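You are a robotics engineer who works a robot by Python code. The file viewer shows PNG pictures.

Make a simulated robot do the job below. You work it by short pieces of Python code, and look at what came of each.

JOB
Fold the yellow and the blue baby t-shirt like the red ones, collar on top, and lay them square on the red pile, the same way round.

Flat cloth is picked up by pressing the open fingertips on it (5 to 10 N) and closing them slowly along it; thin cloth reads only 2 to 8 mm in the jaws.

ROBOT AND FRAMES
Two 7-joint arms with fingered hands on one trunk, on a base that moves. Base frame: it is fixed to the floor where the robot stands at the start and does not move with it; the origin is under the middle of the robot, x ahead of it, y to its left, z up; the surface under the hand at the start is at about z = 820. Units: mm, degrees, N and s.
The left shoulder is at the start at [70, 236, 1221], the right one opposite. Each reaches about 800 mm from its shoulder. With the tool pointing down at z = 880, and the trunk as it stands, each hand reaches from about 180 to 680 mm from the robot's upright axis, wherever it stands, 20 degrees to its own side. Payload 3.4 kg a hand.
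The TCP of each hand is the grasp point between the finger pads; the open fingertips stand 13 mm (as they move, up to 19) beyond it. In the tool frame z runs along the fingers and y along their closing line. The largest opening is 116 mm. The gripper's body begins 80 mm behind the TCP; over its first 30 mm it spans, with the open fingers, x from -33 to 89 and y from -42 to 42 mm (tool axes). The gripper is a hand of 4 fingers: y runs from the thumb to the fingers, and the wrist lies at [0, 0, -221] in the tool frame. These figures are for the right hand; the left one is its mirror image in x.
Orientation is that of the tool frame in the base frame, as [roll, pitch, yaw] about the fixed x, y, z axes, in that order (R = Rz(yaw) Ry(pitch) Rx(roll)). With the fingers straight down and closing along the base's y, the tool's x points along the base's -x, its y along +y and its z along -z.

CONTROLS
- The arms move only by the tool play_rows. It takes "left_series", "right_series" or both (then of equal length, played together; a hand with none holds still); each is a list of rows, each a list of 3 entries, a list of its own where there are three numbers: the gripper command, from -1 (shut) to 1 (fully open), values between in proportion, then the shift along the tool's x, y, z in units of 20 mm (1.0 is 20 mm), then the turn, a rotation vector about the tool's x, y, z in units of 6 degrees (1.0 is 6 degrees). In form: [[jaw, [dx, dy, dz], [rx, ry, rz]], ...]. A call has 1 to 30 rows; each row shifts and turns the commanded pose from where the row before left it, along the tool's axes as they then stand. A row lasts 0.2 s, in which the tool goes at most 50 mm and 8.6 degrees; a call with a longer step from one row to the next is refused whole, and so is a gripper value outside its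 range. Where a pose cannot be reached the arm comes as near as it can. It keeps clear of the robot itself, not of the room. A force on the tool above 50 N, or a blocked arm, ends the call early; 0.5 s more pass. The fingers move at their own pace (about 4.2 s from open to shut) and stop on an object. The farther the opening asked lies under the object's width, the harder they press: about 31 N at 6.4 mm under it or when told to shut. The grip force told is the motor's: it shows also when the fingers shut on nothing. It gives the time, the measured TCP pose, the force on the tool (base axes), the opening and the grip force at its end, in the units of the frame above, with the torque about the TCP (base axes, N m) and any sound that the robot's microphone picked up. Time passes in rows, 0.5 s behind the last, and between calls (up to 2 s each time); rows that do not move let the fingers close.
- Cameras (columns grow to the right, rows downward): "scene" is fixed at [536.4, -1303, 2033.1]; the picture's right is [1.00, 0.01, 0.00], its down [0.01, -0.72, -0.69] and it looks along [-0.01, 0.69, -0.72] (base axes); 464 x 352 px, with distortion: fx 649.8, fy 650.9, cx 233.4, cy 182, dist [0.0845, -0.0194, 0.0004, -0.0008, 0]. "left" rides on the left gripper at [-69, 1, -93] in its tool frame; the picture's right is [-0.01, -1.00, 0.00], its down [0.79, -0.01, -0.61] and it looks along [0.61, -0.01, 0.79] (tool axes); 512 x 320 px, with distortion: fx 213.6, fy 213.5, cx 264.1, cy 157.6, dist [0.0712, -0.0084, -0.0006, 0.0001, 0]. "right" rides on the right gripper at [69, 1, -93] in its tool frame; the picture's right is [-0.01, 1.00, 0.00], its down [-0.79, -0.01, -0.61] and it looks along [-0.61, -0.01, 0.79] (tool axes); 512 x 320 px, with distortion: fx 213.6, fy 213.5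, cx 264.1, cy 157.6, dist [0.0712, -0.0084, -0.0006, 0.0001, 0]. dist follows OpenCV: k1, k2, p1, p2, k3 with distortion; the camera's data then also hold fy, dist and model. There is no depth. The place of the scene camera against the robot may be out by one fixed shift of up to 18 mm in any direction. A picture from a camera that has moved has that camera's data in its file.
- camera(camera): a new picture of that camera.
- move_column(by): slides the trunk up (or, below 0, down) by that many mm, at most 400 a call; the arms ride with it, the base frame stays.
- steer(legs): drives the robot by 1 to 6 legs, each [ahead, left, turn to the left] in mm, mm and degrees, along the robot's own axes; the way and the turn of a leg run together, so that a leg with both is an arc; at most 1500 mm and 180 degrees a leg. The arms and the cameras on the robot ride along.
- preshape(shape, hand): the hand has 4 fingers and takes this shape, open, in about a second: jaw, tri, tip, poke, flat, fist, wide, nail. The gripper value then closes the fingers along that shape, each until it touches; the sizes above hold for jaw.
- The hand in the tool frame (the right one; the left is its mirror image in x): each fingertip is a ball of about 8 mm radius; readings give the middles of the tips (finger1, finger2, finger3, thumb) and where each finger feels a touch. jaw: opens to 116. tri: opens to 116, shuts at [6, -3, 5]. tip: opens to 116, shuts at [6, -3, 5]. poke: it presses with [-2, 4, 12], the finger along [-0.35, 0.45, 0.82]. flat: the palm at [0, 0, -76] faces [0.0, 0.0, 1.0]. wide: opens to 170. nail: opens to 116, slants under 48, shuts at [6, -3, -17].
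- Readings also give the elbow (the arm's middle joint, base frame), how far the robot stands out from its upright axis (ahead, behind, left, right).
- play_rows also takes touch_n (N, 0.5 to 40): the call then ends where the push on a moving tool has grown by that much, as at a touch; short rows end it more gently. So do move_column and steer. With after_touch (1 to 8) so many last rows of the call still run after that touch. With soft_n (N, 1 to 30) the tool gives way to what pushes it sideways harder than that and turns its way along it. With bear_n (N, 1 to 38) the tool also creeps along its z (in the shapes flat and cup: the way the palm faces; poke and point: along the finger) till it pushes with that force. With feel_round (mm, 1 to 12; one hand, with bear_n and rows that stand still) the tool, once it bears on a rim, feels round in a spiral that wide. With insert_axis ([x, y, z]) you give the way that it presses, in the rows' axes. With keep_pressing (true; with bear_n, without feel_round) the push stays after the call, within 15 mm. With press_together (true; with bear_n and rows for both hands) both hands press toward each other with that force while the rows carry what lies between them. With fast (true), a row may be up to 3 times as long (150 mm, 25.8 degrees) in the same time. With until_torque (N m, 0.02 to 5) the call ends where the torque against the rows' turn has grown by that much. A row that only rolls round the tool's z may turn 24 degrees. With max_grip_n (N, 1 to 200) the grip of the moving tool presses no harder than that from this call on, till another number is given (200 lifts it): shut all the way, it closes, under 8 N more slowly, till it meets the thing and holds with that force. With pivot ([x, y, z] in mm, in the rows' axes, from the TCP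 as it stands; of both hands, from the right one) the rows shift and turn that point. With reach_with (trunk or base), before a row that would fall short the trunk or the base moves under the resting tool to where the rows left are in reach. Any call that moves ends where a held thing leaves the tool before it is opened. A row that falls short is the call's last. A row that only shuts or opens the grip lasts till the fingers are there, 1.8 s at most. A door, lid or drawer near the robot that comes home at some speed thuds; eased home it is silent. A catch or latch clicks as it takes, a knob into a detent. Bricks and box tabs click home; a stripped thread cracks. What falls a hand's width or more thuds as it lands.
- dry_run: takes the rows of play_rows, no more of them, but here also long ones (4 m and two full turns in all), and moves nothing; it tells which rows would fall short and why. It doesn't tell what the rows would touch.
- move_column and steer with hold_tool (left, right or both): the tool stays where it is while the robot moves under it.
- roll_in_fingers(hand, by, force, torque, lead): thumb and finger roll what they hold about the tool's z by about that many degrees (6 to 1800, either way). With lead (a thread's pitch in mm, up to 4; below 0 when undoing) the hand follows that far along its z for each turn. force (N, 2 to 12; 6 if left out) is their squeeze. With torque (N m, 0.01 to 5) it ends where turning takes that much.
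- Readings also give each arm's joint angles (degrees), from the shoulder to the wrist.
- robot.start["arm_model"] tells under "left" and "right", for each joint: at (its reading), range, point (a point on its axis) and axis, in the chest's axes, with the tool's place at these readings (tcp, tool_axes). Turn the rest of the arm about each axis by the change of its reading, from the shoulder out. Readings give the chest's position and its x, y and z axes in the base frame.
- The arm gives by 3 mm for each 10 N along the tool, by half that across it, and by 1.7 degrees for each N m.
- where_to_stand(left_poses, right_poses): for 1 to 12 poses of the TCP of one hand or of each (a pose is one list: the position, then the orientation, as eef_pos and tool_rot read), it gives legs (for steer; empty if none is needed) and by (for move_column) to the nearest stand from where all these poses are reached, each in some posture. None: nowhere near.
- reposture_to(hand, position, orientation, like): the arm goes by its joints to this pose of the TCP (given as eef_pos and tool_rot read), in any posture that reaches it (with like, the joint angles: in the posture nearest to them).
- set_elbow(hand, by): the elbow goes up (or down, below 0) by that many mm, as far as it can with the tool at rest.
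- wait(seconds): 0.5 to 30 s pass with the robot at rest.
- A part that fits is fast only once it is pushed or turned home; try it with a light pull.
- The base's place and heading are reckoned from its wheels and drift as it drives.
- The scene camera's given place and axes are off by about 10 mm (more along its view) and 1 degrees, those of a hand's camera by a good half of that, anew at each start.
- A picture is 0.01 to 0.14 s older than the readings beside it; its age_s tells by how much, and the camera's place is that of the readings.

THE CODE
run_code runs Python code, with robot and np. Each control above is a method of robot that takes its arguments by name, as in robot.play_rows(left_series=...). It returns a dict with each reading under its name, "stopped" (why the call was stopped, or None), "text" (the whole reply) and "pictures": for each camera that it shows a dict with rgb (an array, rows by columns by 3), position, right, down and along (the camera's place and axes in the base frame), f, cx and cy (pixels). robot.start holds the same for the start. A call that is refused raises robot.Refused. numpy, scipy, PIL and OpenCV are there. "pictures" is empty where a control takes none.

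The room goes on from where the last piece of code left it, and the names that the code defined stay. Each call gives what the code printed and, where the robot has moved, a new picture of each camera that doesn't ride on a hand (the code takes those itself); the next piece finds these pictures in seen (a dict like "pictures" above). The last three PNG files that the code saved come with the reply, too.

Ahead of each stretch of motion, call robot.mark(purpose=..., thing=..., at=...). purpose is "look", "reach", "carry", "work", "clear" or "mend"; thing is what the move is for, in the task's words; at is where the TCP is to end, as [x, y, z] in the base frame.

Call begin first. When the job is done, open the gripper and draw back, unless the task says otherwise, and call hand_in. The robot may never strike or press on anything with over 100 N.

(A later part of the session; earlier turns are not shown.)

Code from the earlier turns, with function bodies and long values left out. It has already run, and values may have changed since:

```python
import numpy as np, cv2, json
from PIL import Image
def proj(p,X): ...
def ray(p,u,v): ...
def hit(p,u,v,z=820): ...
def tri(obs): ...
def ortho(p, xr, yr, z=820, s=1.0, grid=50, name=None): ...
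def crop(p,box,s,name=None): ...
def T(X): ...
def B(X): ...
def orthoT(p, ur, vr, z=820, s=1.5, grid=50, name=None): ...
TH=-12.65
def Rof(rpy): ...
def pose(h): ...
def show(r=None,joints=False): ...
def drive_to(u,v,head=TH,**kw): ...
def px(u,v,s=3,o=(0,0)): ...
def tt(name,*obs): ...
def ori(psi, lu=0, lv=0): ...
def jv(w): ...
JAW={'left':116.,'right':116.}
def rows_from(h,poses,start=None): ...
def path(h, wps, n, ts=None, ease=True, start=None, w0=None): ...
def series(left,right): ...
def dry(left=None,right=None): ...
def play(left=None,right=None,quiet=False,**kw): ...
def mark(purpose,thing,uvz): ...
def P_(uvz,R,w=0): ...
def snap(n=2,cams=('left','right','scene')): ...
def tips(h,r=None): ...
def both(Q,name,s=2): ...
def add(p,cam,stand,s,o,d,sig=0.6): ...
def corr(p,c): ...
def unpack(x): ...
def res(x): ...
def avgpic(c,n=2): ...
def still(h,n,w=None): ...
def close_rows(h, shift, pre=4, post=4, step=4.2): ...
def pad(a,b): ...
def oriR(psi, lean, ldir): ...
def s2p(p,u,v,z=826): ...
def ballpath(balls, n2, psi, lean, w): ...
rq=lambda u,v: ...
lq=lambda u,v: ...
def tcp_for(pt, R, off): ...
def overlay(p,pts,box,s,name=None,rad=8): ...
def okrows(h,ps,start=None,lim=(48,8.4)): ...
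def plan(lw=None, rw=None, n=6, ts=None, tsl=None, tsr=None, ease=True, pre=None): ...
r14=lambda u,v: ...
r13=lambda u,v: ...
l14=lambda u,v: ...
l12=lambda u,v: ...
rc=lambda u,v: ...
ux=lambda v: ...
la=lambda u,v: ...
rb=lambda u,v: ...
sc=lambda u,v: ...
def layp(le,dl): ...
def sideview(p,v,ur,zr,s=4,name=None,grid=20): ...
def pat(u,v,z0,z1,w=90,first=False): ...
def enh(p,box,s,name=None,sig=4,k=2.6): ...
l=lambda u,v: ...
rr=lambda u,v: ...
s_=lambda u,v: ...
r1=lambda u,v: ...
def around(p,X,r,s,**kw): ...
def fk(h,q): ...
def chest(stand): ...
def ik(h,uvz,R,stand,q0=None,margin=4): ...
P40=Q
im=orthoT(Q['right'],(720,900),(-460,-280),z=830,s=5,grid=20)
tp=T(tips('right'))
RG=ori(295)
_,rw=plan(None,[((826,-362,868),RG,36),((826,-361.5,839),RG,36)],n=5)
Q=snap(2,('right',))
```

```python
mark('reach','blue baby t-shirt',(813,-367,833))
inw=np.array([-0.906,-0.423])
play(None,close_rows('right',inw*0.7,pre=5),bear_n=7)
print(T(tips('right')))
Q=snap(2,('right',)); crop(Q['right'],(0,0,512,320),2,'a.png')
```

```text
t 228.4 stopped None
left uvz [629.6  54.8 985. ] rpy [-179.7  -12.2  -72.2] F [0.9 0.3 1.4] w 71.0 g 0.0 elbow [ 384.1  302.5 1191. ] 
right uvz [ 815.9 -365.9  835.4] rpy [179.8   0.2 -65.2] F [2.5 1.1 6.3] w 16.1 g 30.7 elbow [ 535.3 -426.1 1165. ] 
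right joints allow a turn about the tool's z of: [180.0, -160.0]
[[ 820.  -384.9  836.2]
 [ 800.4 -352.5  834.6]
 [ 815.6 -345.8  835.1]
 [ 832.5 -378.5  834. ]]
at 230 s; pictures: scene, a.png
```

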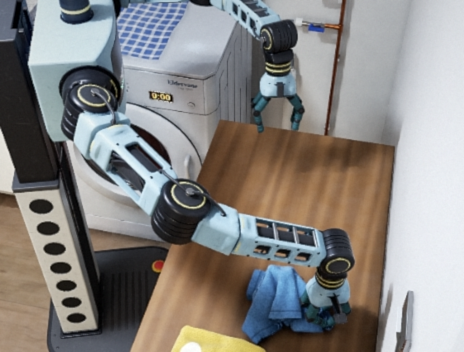

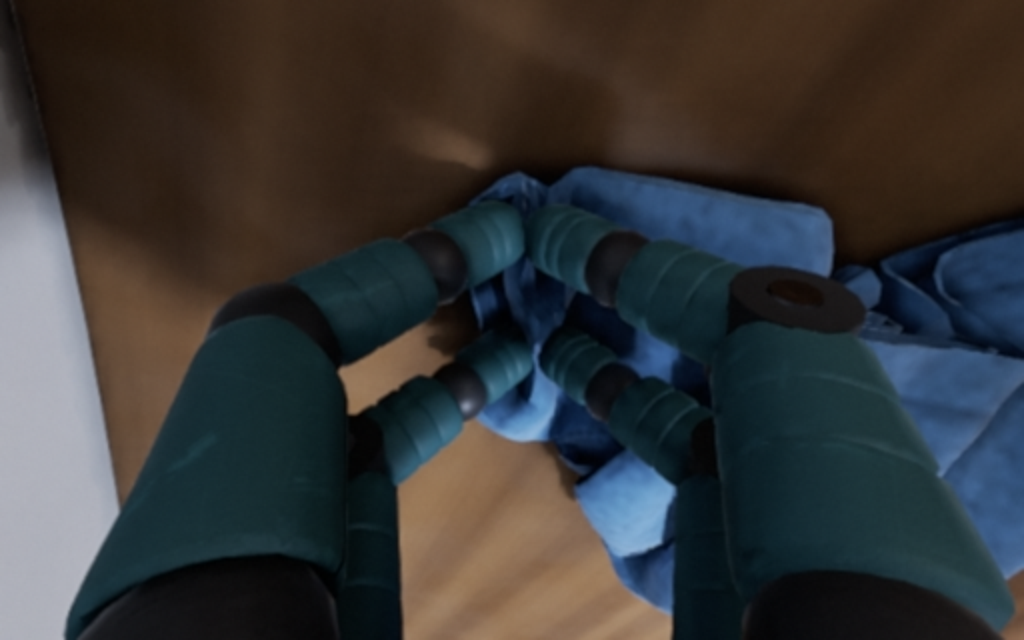

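```python
JAW['right']=0
RH=oriR(285,22,205); RL=oriR(270,48,95)
st=(164.3,-81.6,20.4,1221)
print(ik('right',[620,-150,1270],RH,st)[:2]); q,e,pts=ik('left',[610,50,1030],RL,st); print(q,e,pts)
lw,rw=plan([((610,50,1030),RL,70)],[((800,-358,900),oriR(294,4,200),0),((720,-285,1080),oriR(290,13,205),0),((620,-150,1270),RH,0)],n=18)
dry(lw,rw)
```

```text
(array([118.4,  59.8, -70.9, 115.6, -74.6, 109.1,  65.1]), np.float64(0.00404878544575164))
[ 65.8  29.2 -65.1  88.6 -73.2  71.9  29.8] 0.0021752961615859085 [[ 170.2  103.  1221. ]
 [ 146.9  165.7 1220.9]
 [ 194.2  226.1 1191.6]
 [ 328.   351.2 1129.1]
 [ 424.6  321.9 1137.7]
 [ 595.7  213.9 1178.1]
 [ 599.2  173.2 1141.3]]
left_series 18 max step 3.5874660099227063 2.893338918647436
right_series 18 max step 38.80615363172359 1.8164980101190658
every row is in reach
left fingertips at the last pose, as now bent (base frame): [[567.0, -68.0, 1010.0], [561.0, -93.0, 1038.0], [643.0, -109.0, 1043.0], [651.0, -85.0, 1015.0]]
right fingertips at the last pose, as now bent (base frame): [[567.0, -299.0, 1262.0], [562.0, -261.0, 1262.0], [577.0, -261.0, 1268.0], [581.0, -299.0, 1267.0]]
at 233 s; pictures: scene
```

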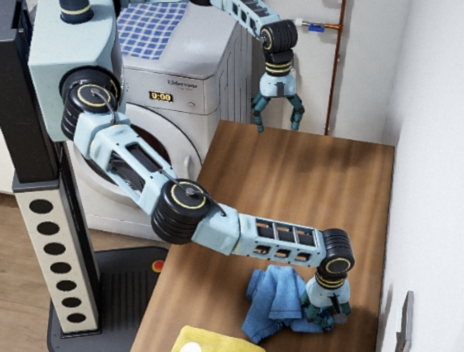

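```python
s=P40['scene']
def hitv(p,a,b,v):
    d=T(ray(p,a,b)); o=T(p['position']); return o+d*(v-o[1])/d[1]
print(hitv(s,203,77,365),hitv(s,130,66,365))
zt=hitv(s,203,77,365)[2]
if zt<1000:
    mark('work','blue baby t-shirt',(620,-150,1270))
    play(lw,rw)
    Q=snap(2); P41=Q; both(Q,'a.png'); crop(Q['scene'],(130,0,430,352),3,'b.png')
```

```text
[354.  365.  849.2] [123.9 365.  851.4]
t 237.5 stopped None
left uvz [ 610.2   50.  1029.8] rpy [-174.4  -47.8  -92.4] F [2.  1.5 4.6] w 71.0 g 0.0 elbow [ 325.9  356.  1137. ] 
right uvz [ 617.5 -147.9 1265.5] rpy [-158.4    3.3  -74.2] F [ 1.1  0.1 -1.1] w 15.4 g 31.4 elbow [ 518.3 -437.1 1306. ] 
left joints allow a turn about the tool's z of: [200.0, -190.0]
right joints allow a turn about the tool's z of: [110.0, -240.0]
at 241 s; pictures: scene, a.png, b.png
```

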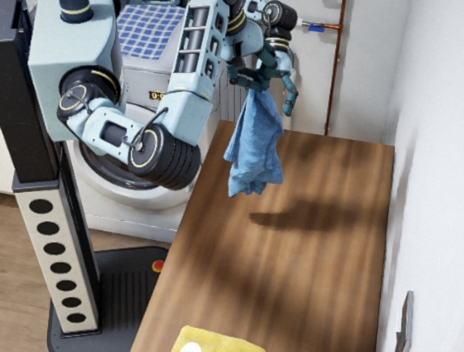

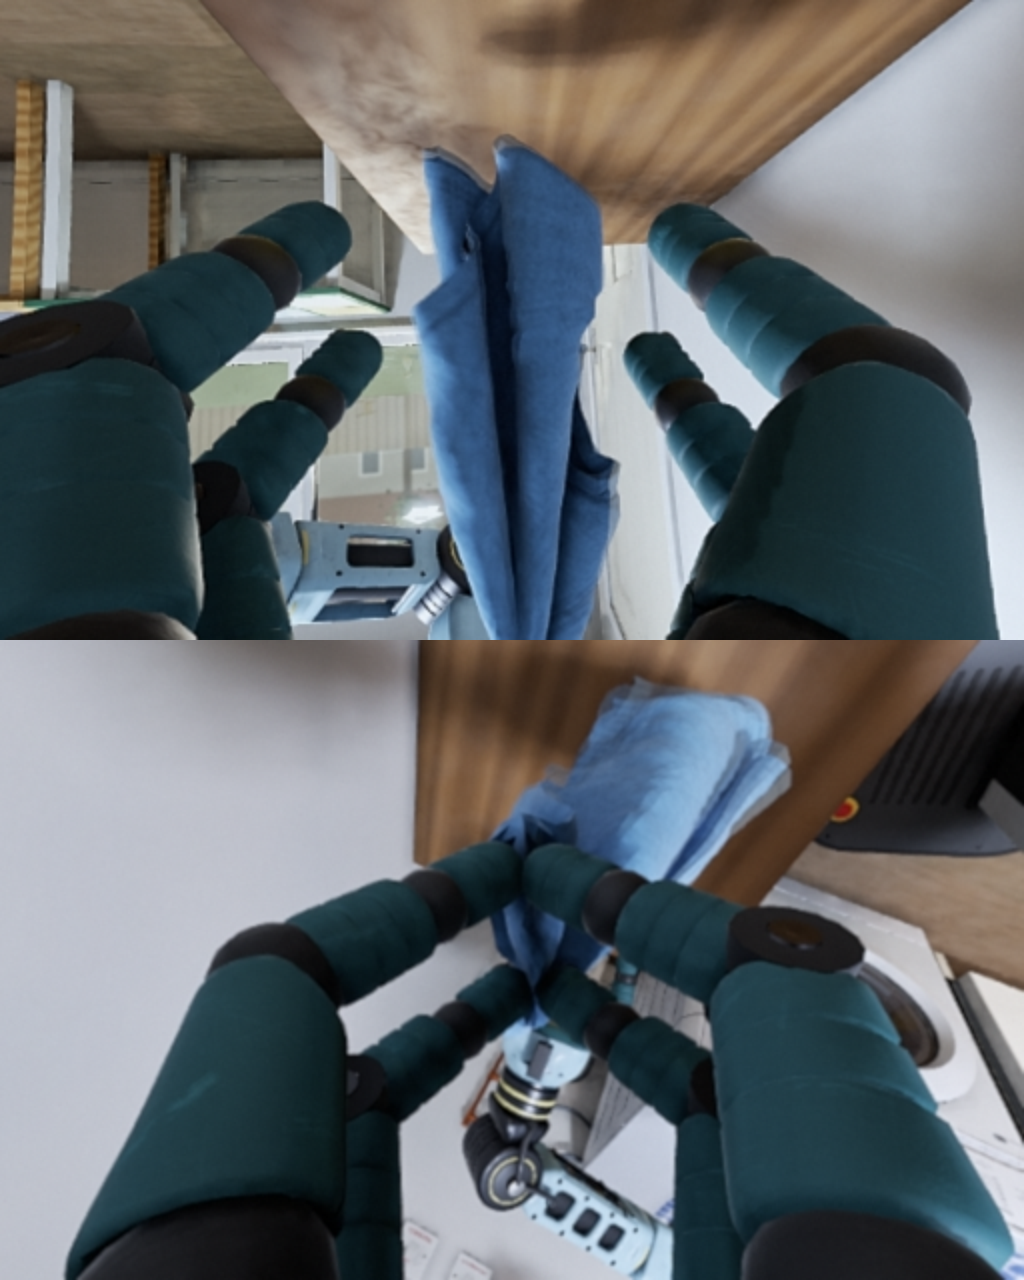

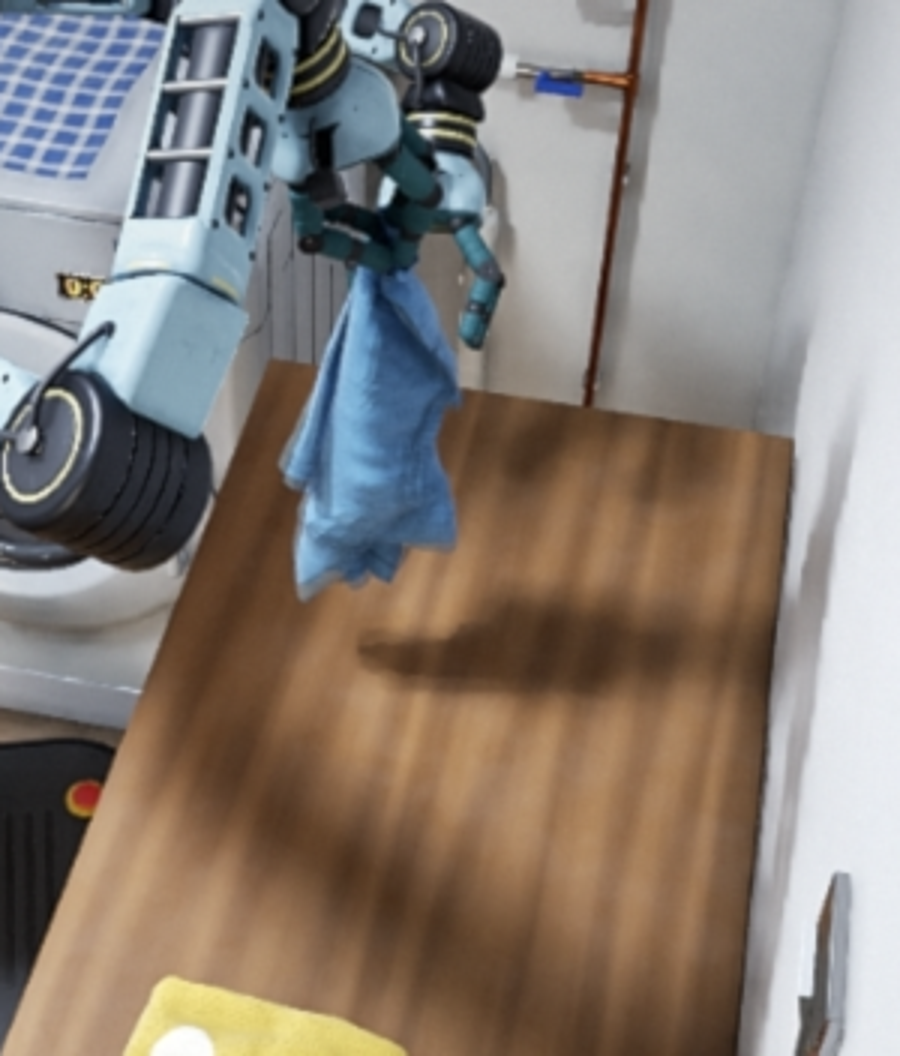

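```python
Q=snap(1); P42=Q
def up(p,box,s,**kw): return np.array(enh(p,box,s,**kw))[::-1,::-1]
Image.fromarray(up(Q['left'],(180,50,340,320),5,k=1.6,sig=4)).save('a.png')
enh(Q['scene'],(205,70,305,210),8,'b.png',k=1.6,sig=3)
enh(Q['right'],(220,0,420,220),5,'c.png',k=1.6,sig=4)
show()
```

```text
t 237.5 stopped None
left uvz [ 610.2   50.  1029.8] rpy [-174.4  -47.8  -92.4] F [2.  1.5 4.6] w 71.0 g 0.0 elbow [ 325.9  356.  1137. ] 
right uvz [ 617.5 -147.9 1265.5] rpy [-158.4    3.3  -74.2] F [ 1.1  0.1 -1.1] w 15.4 g 31.4 elbow [ 518.3 -437.1 1306. ]
at 242 s; pictures: a.png, b.png, c.png
```

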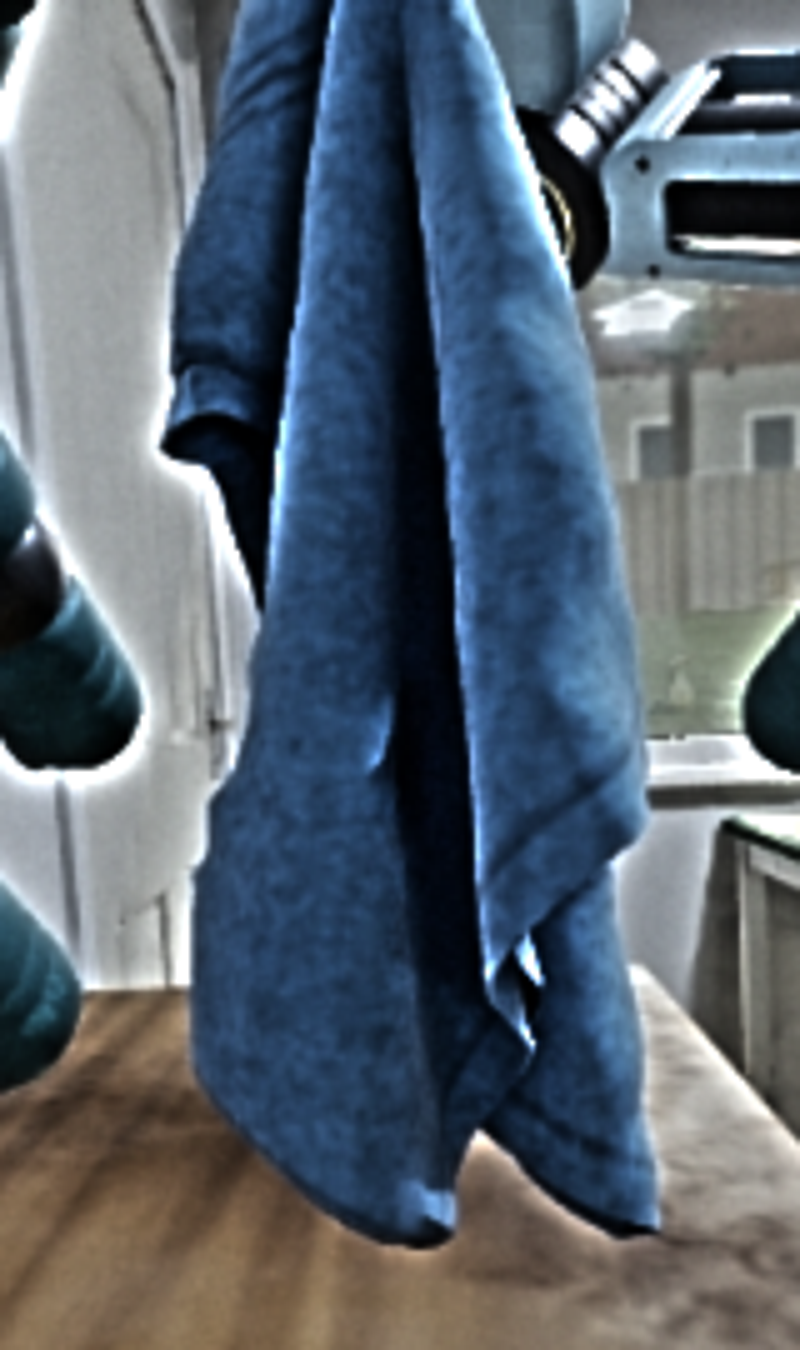

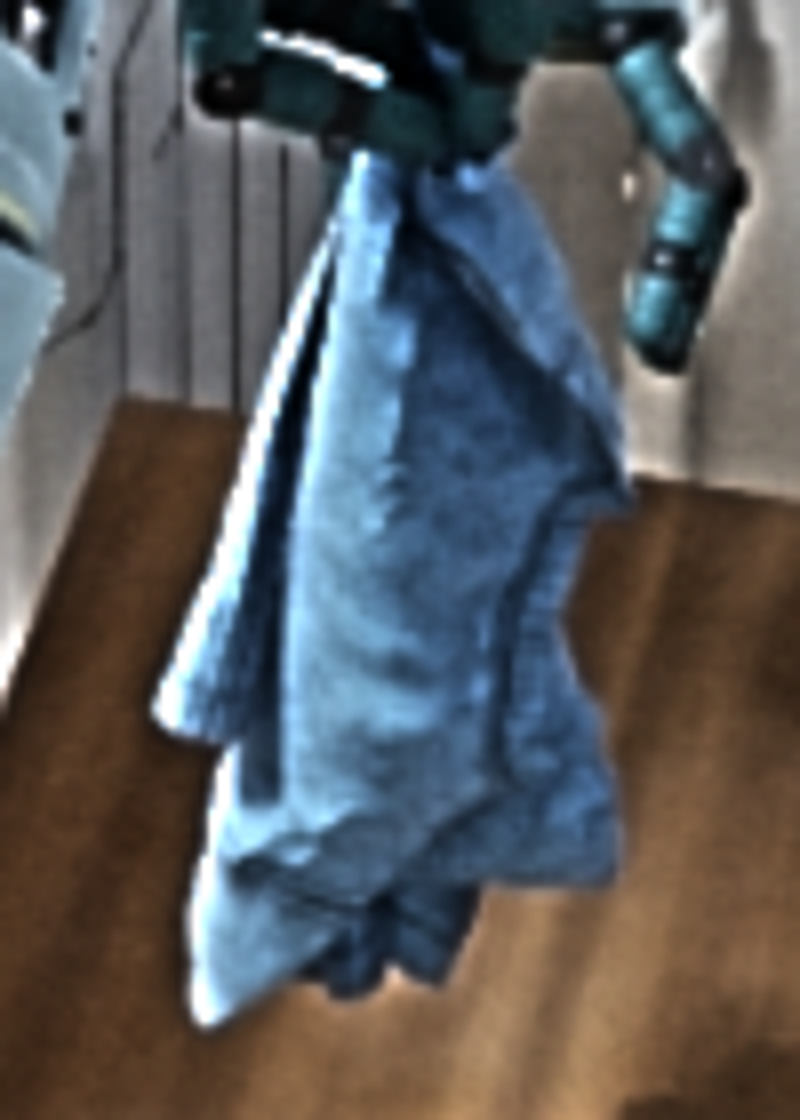

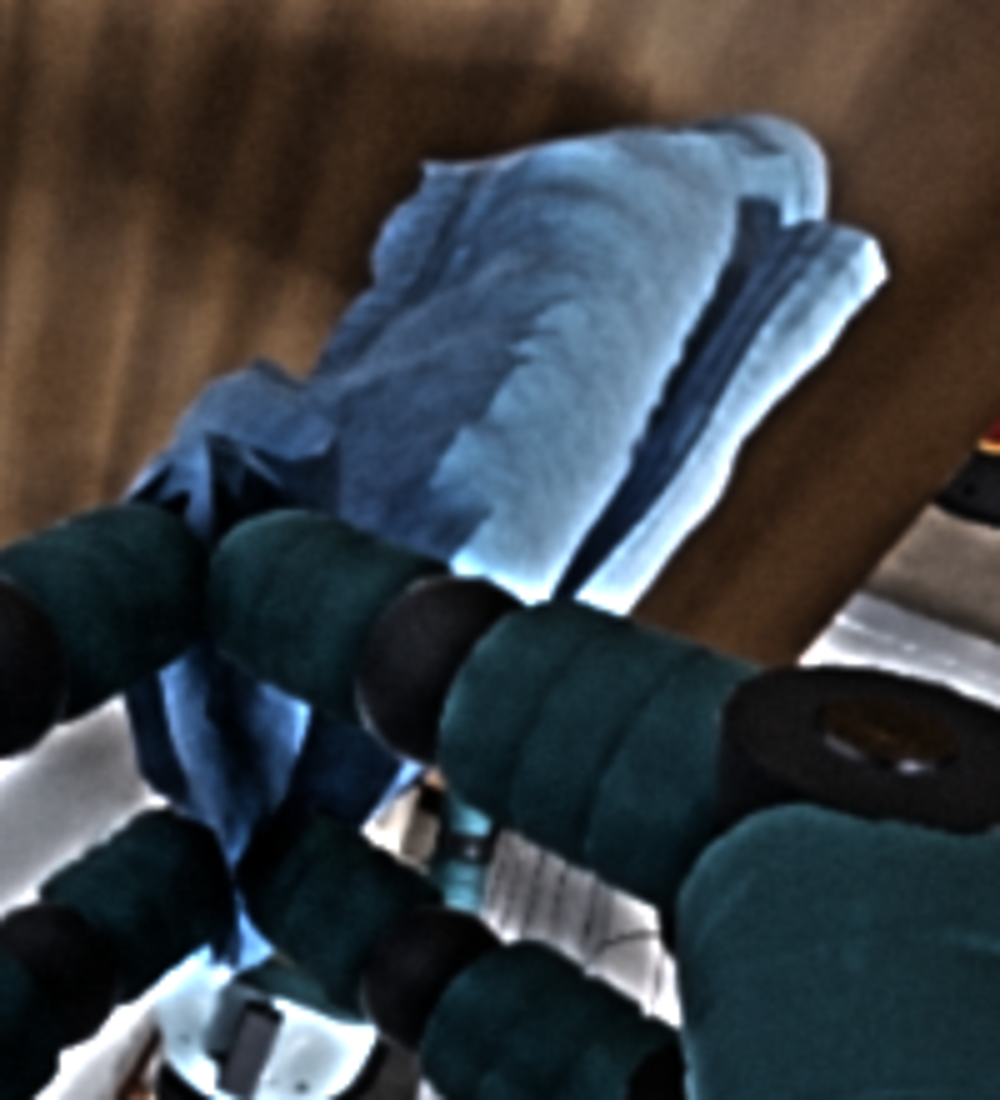

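```python
def L_(a,b): return (Q['left'],px(800-1-a,1350-1-b,5,(180,50)))
def S_(a,b): return (Q['scene'],px(a,b,8,(205,70)))
def R_(a,b): return (Q['right'],px(a,b,5,(220,0)))
N1=tt('N1',L_(163,443),S_(632,497))
A2=tt('low tip',L_(657,1230),S_(205,1027))
H=tt('hem flap',L_(645,835),S_(153,715))
tt('hem flap3',L_(645,835),S_(153,715),R_(887,272))
tt('N2',S_(618,882),R_(424,162))
tt('low2',L_(440,1245),S_(440,985)); tt('low2b',L_(440,1245),S_(345,997))
print(T(tips('right')))
crop(Q['scene'],(205,70,305,210),8,'b.png')
Image.fromarray(np.array(crop(Q['left'],(180,50,340,320),5))[::-1,::-1]).save('a.png')
```

```text
N1 [ 670.1 -111.1 1106.7] [0.2 0.2]
low tip [ 554.4 -131.6  889.7] [0.6 0.6]
hem flap [ 546.1 -123.8 1004.6] [8.4 8.4]
hem flap3 [ 544.6 -141.6 1007.6] [10.2 14.   9.5]
N2 [ 673.1 -129.8  976.1] [3. 3.]
low2 [ 618.  -108.1  899.5] [3.9 3.9]
low2b [ 604.5 -117.2  896.7] [9.7 9.7]
[[ 619.1 -167.1 1262.4]
 [ 605.  -131.8 1262.6]
 [ 619.9 -128.2 1269.3]
 [ 632.5 -163.6 1266.8]]
at 242 s; pictures: b.png, a.png
```

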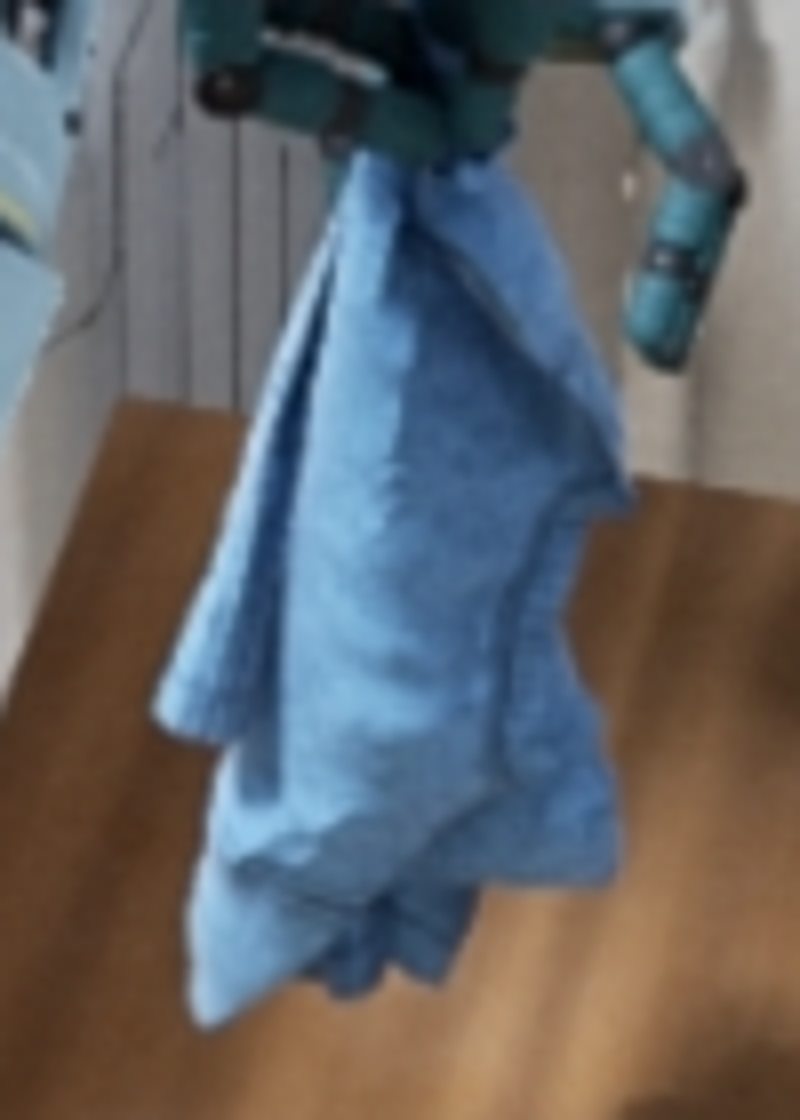

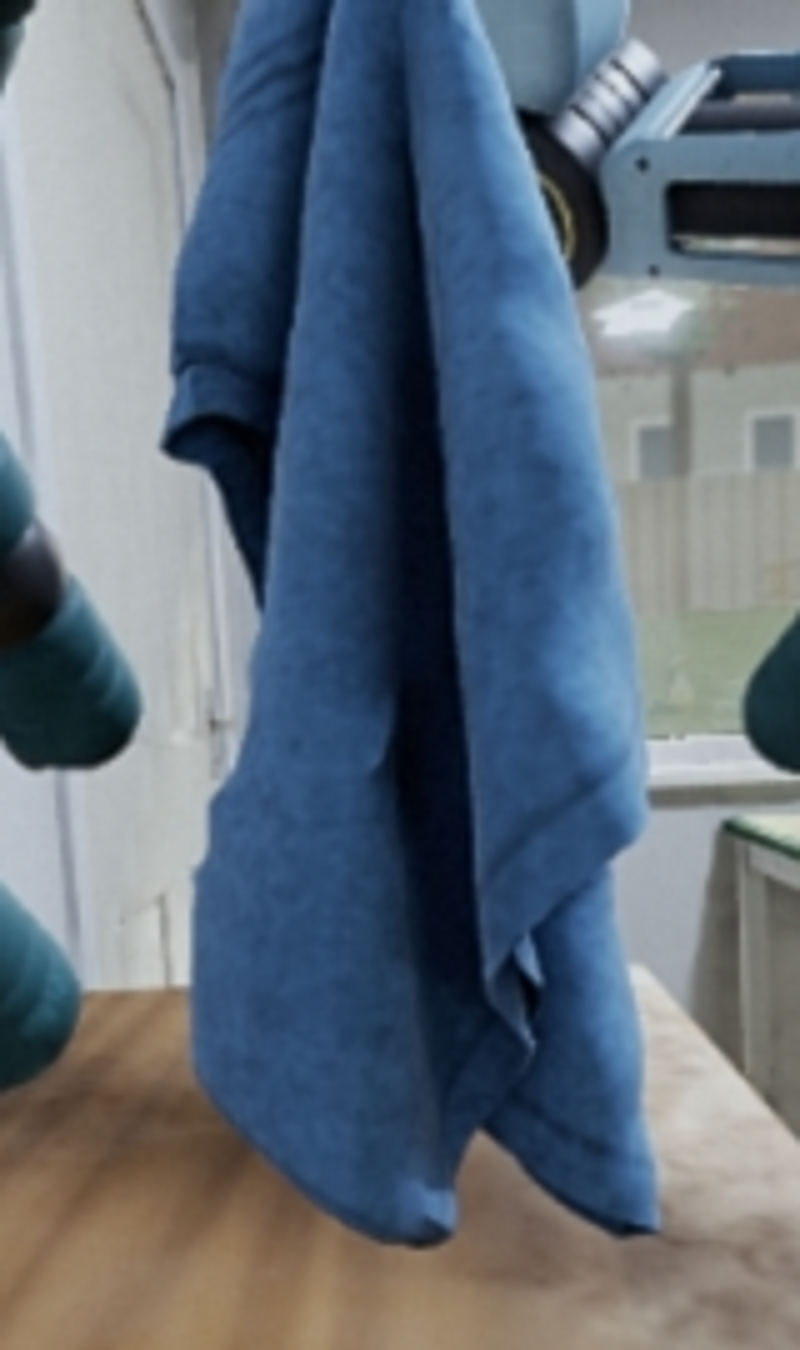

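```python
Q=snap(1); Qb=snap(5); 
for c in Q: print(c,np.abs(Q[c]['rgb'].astype(float)-Qb[c]['rgb']).mean())
Q=Qb; P43=Q
Image.fromarray(up(Q['left'],(195,60,285,220),8,k=2.2,sig=3)).save('a.png')
enh(Q['scene'],(212,110,292,205),12,'b.png',k=1.8,sig=2.5)
enh(Q['right'],(300,5,420,135),9,'c.png',k=1.8,sig=3)
```

```text
left 7.504795328776042
right 6.62896728515625
scene 0.9603068671630094
at 242 s; pictures: a.png, b.png, c.png
```

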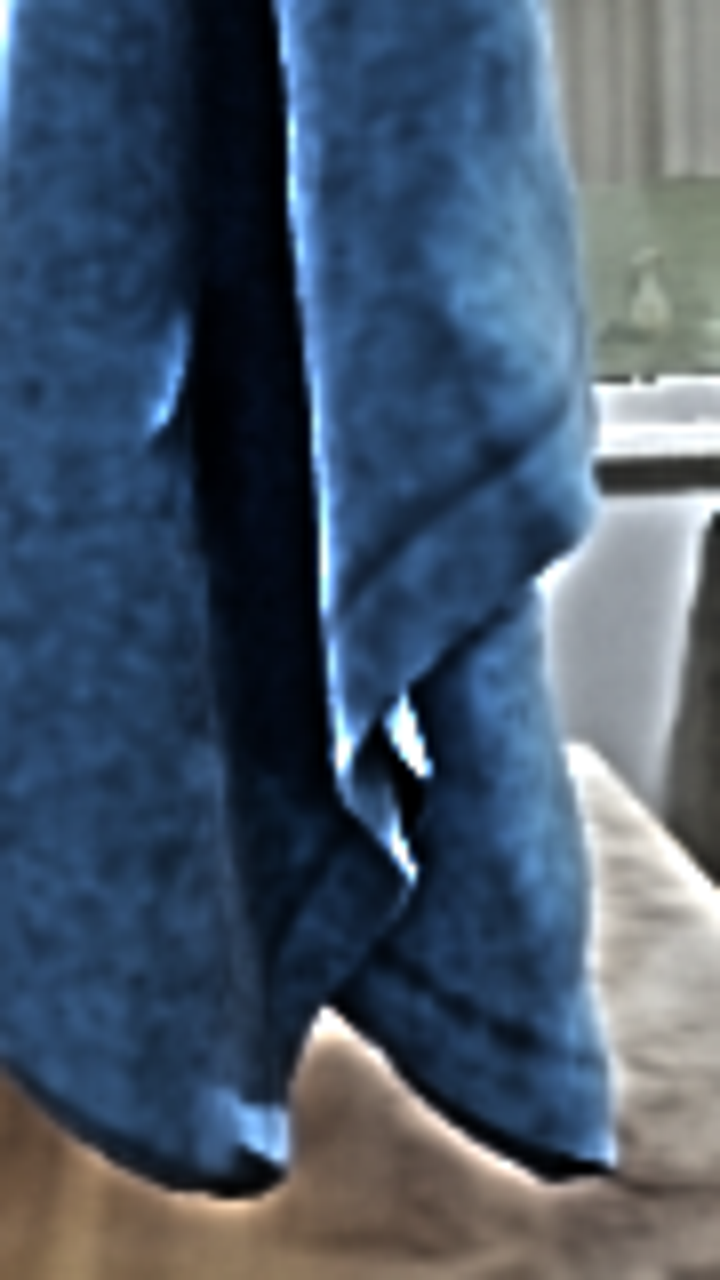

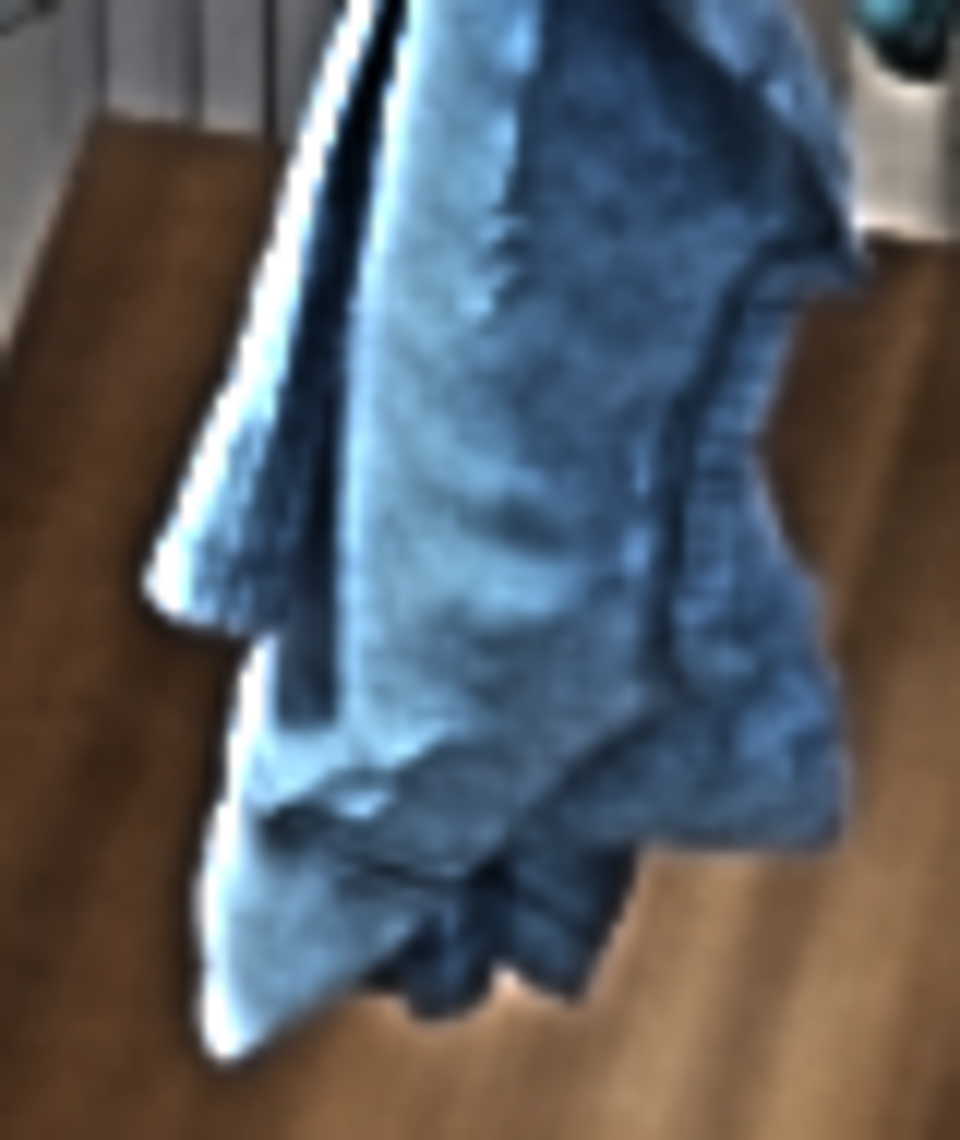

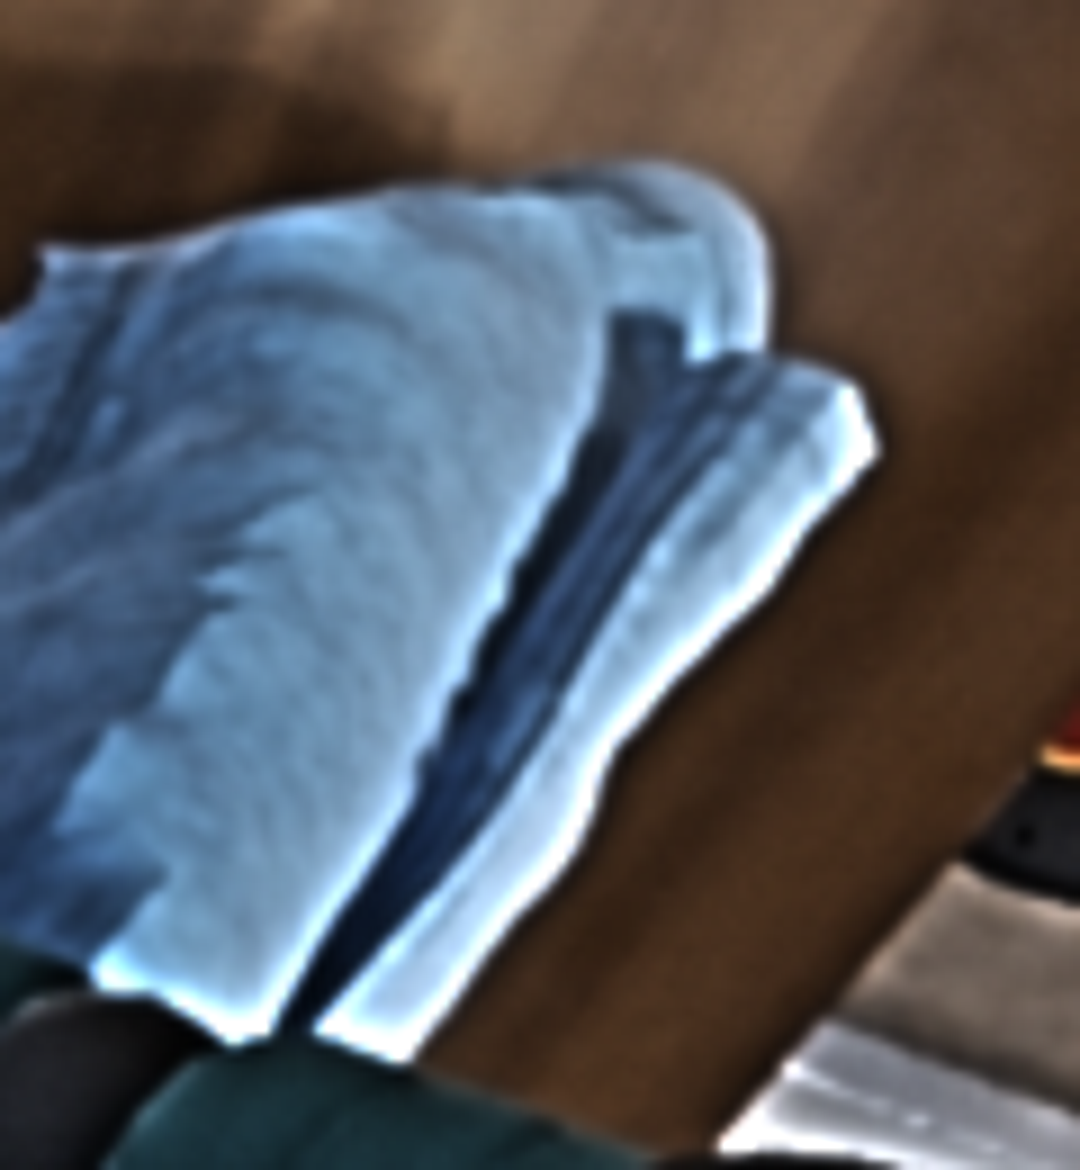

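```python
for th in (0,5):
    st=(170,-100,th,1221); print('th',th)
    for h,p,R in [('right',(560,-240,1265),oriR(190,22,200)),('left',(540,-160,1025),oriR(280,62,100)),
                  ('right',(470,-215,1225),oriR(301,10,270)),('left',(470,20,1175),oriR(270,30,90)),
                  ('right',(840,-215,845),oriR(301,18,180)),('left',(775,20,840),oriR(270,8,180))]:
        q,e,pts=ik(h,p,R,st); print(h,p,np.round(q),round(e,1),np.round(pts[3]))
```

```text
th 0
right (560, -240, 1265) [123.  51. -76. 117. -69. 100. 152.] 0.0 [ 400. -528. 1333.]
left (540, -160, 1025) [  39.   43.  -58.  129. -112.   45.   78.] 0.0 [ 388.  305. 1061.]
right (470, -215, 1225) [110.  48. -65. 122. -53. 104.  55.] 0.0 [ 425. -521. 1304.]
left (470, 20, 1175) [ 86.  68. -52. 136. -57.  86.  75.] 0.0 [ 366.  382. 1229.]
right (840, -215, 845) [  75.    5.  -97.   33. -102.   57.    2.] 0.0 [ 504. -331. 1146.]
left (775, 20, 840) [  73.   15.  -92.   53. -105.   69.   41.] 0.0 [ 499.  182. 1140.]
th 5
right (560, -240, 1265) [124.  57. -75. 120. -68. 103. 154.] 0.0 [ 417. -528. 1325.]
left (540, -160, 1025) [  43.   37.  -62.  124. -109.   45.   75.] 0.0 [ 377.  300. 1059.]
right (470, -215, 1225) [112.  55. -64. 126. -51. 105.  57.] 0.0 [ 439. -521. 1300.]
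left (470, 20, 1175) [ 87.  59. -55. 131. -59.  86.  73.] 0.0 [ 360.  379. 1229.]
right (840, -215, 845) [  75.   18.  -98.   49. -105.   58.   11.] 0.0 [ 523. -364. 1151.]
left (775, 20, 840) [  73.    3.  -93.   39. -102.   68.   34.] 0.0 [ 482.  152. 1142.]
at 242 s; pictures: none, as the robot has not moved
```

```python
mark('work','blue baby t-shirt',(560,-250,1265))
r=drive_to(170,-100,TH+2); show()
RH2=oriR(195,22,190); RL2=oriR(268,58,88)
lw,rw=plan([((560,-70,1030),RL2,60)],[((560,-255,1265),RH2,0)],n=12)
play(lw,rw)
```

```text
leg [2.050972383510383, -19.156639651379198, -18.45] now [ 169.2 -100.1    0. ] -10.8
t 243.3 stopped None
left uvz [ 633.7 -115.6 1029.5] rpy [-174.5  -47.8 -110.9] F [2.6 0.6 5.4] w 71.0 g 0.0 elbow [ 461.5  263.5 1137. ] 
right uvz [ 578.2 -305.5 1265.5] rpy [-158.4    3.3  -92.5] F [ 0.9 -0.6 -0.5] w 15.4 g 31.0 elbow [ 393.  -550.3 1306. ] 
t 247.5 stopped None
left uvz [ 559.3  -71.9 1030.5] rpy [-179.9  -57.8  -92.1] F [3.4 0.8 5.6] w 60.9 g 0.0 elbow [ 374.7  353.6 1128. ] 
right uvz [ 559.9 -256.9 1264.4] rpy [-178.    21.7 -164.7] F [ 1.1 -0.1 -0.5] w 15.1 g 30.9 elbow [ 401.3 -532.  1332. ] 
left joints allow a turn about the tool's z of: [210.0, -190.0]
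right joints allow a turn about the tool's z of: [30.0, -320.0]
at 248 s; pictures: scene
```

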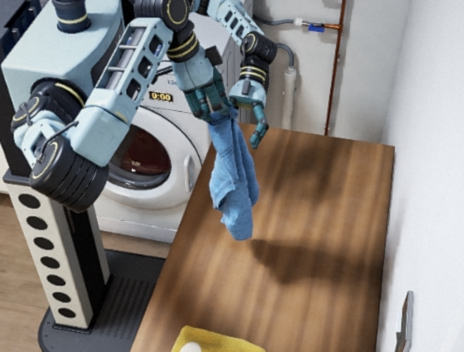

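```python
Q=snap(2); P44=Q
Image.fromarray(up(Q['left'],(180,20,340,320),5,k=1.8,sig=4)).save('a.png')
enh(Q['scene'],(190,100,290,250),8,'b.png',k=1.6,sig=3)
enh(Q['right'],(160,0,380,220),5,'c.png',k=1.6,sig=4)
```

```text
at 250 s; pictures: a.png, b.png, c.png
```

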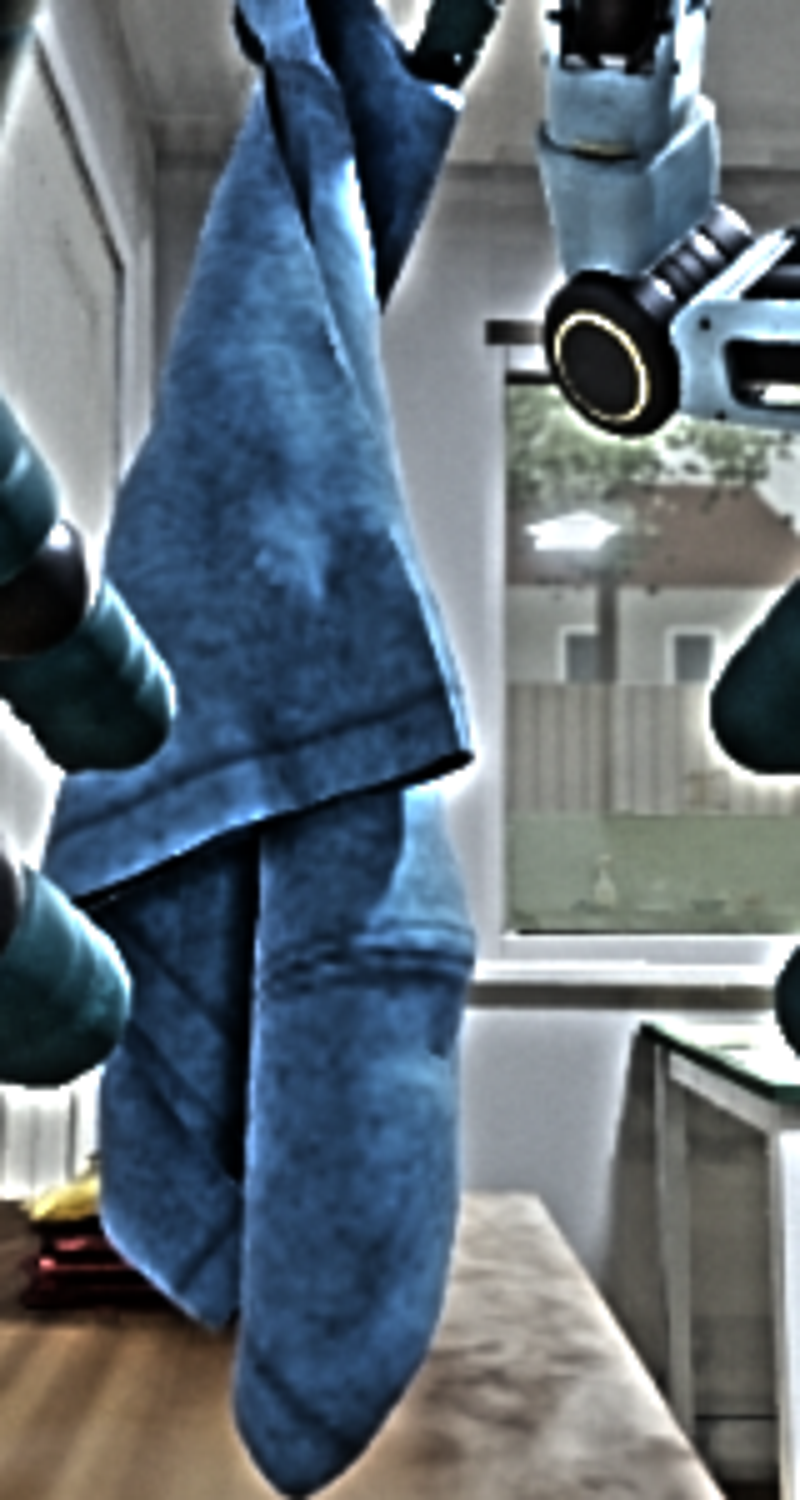

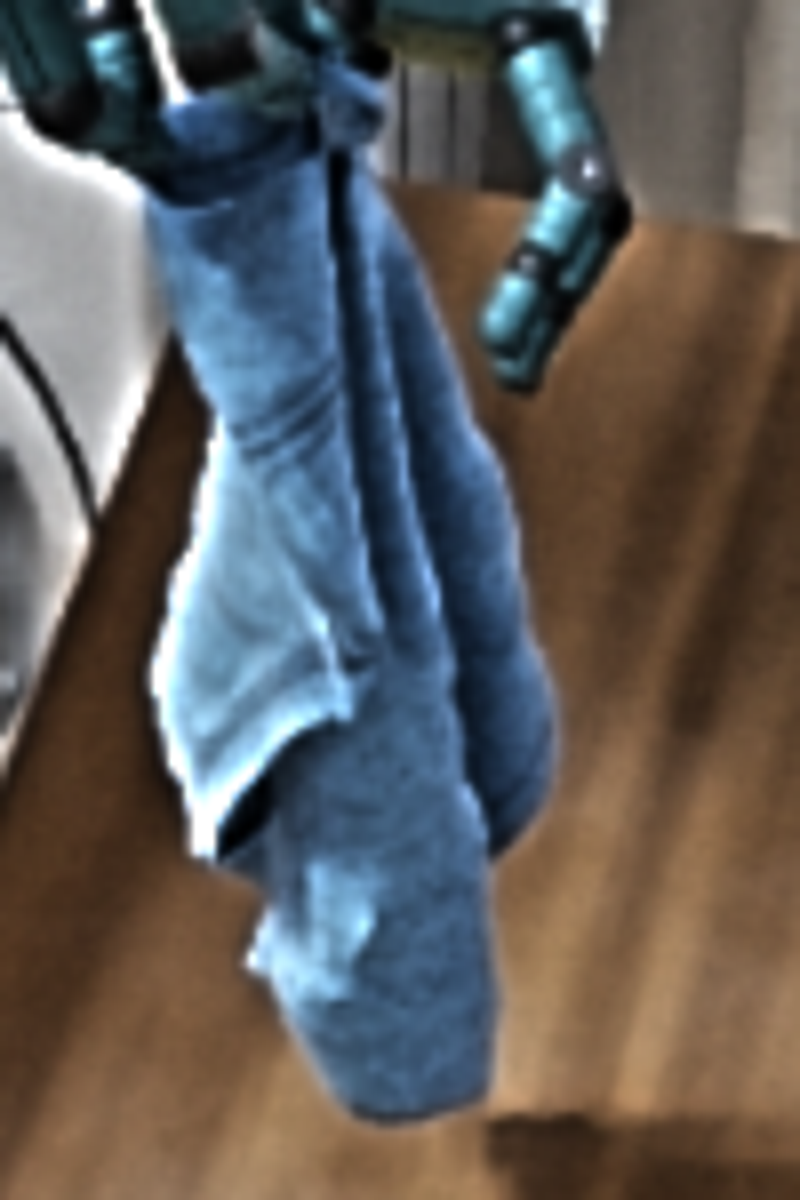

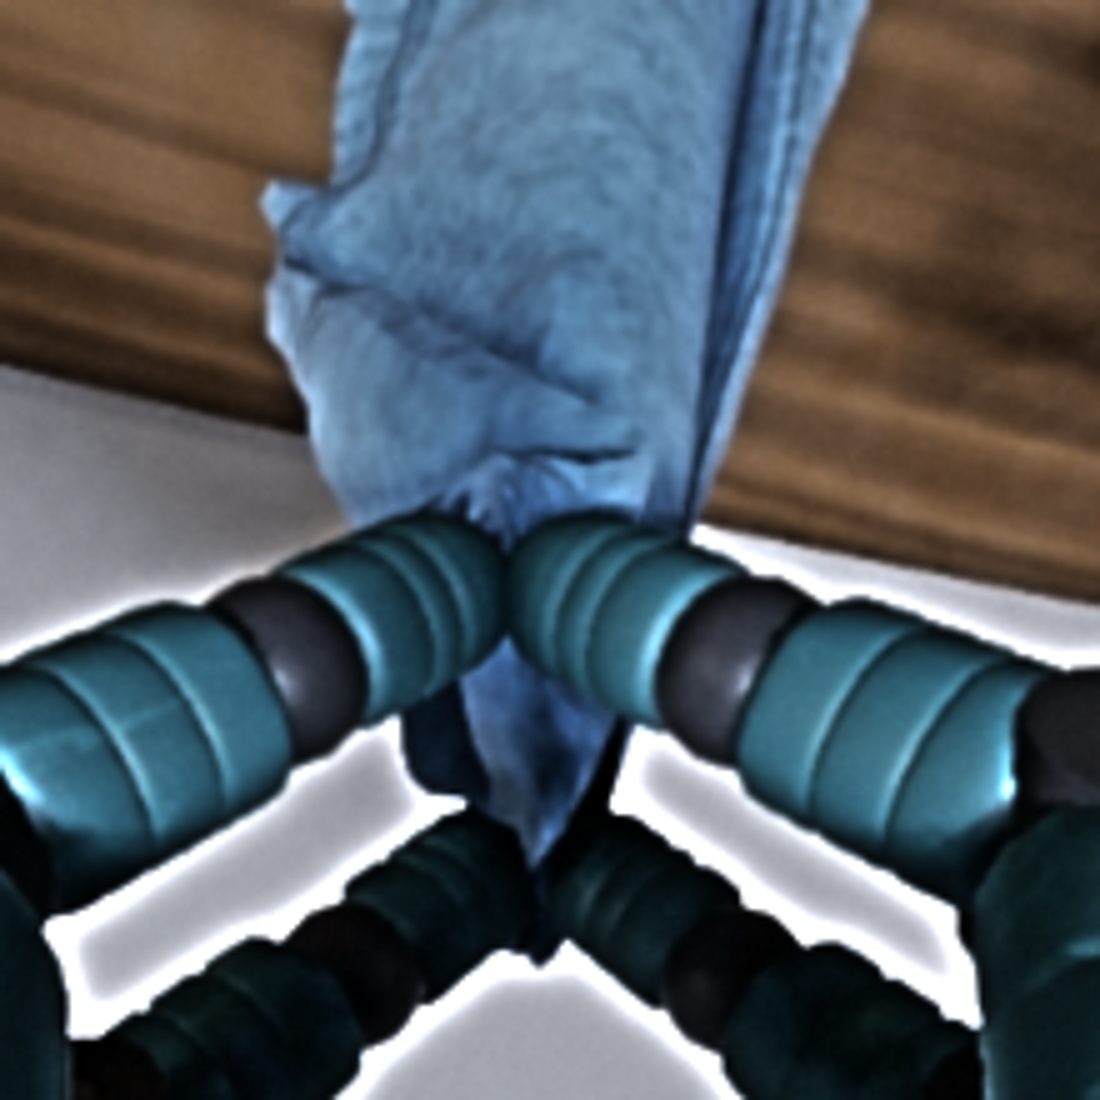

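```python
def L_(a,b,P=None,box=(180,20,340,320),s=5): 
    P=P or Q; return (P['left'],px((box[2]-box[0])*s-1-a,(box[3]-box[1])*s-1-b,s,box[:2]))
pl,(a,b)=L_(470,757); o=T(pl['position']); d=T(ray(pl,a,b)); print(o,d)
for v in (-180,-195,-210): print(o+d*(v-o[1])/d[1])
pr=Q['right']
for l in (((805,0),(768,250)),((760,0),(722,300)),((865,0),(800,200))):
    n=np.cross(T(ray(pr,*px(*l[0],5,(160,0)))),T(ray(pr,*px(*l[1],5,(160,0))))); t=(T(pr['position'])-o)@n/(d@n); print(l,o+d*t)
st=(169.2,-100.1,1.85,1221)
for az in (130,140,150,160):
    for p in ((560,-190,1025),(610,-170,1025)):
        q,e,pts=ik('left',p,oriR(az+180,62,az),st); print(az,p,np.round(q),round(e,1),np.round(pts[3]),np.round(pts[5]))
for p in ((560,-257,1265),(610,-240,1265)):
  for dz in (15,25):
    q,e,pts=ik('right',p,oriR(195-dz,22,190-dz),st); print(dz,p,np.round(q),round(e,1))
```

```text
[ 570.1   37.1 1022.5] [-0.1 -1.   0.1]
[ 544.5 -180.  1048.4]
[ 542.7 -195.  1050.2]
[ 541. -210. 1052.]
((805, 0), (768, 250)) [ 540.8 -211.6 1052.2]
((760, 0), (722, 300)) [ 539.6 -221.8 1053.4]
((865, 0), (800, 200)) [ 543.  -192.7 1049.9]
130 (560, -190, 1025) [  54.   30.  -78.  132. -160.   59.  138.] 9.7 [ 432.  261. 1077.] [ 444.  -38. 1138.]
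130 (610, -170, 1025) [  26.   22.  -52.  126. -157.   61.  107.] 0.0 [362. 224. 994.] [ 484.  -20. 1129.]
140 (560, -190, 1025) [  79.   23.  -97.  131. -160.   69.  168.] 19.0 [ 486.  230. 1169.] [ 423.  -68. 1152.]
140 (610, -170, 1025) [  83.   29. -100.  127. -160.   58.  168.] 12.1 [ 479.  255. 1186.] [ 468.  -46. 1144.]
150 (560, -190, 1025) [  73.   17.  -92.  129. -160.   83.  168.] 28.4 [ 488.  201. 1143.] [ 411.  -94. 1162.]
150 (610, -170, 1025) [  77.   23.  -93.  125. -160.   73.  168.] 19.9 [ 484.  230. 1159.] [ 455.  -73. 1152.]
160 (560, -190, 1025) [  69.   10.  -88.  125. -160.   95.  168.] 40.2 [ 488.  169. 1126.] [ 406. -121. 1173.]
160 (610, -170, 1025) [  72.   17.  -88.  122. -160.   86.  168.] 30.3 [ 487.  200. 1139.] [ 448. -101. 1163.]
15 (560, -257, 1265) [126.  50. -79. 118. -71. 108. 162.] 0.0
25 (560, -257, 1265) [ 147.   47. -101.  116.  -64.   99.  168.] 0.0
15 (610, -240, 1265) [124.  44. -82. 108. -77. 105. 157.] 0.0
25 (610, -240, 1265) [125.  41. -84. 106. -77. 108. 167.] 0.0
at 250 s; pictures: none, as the robot has not moved
```

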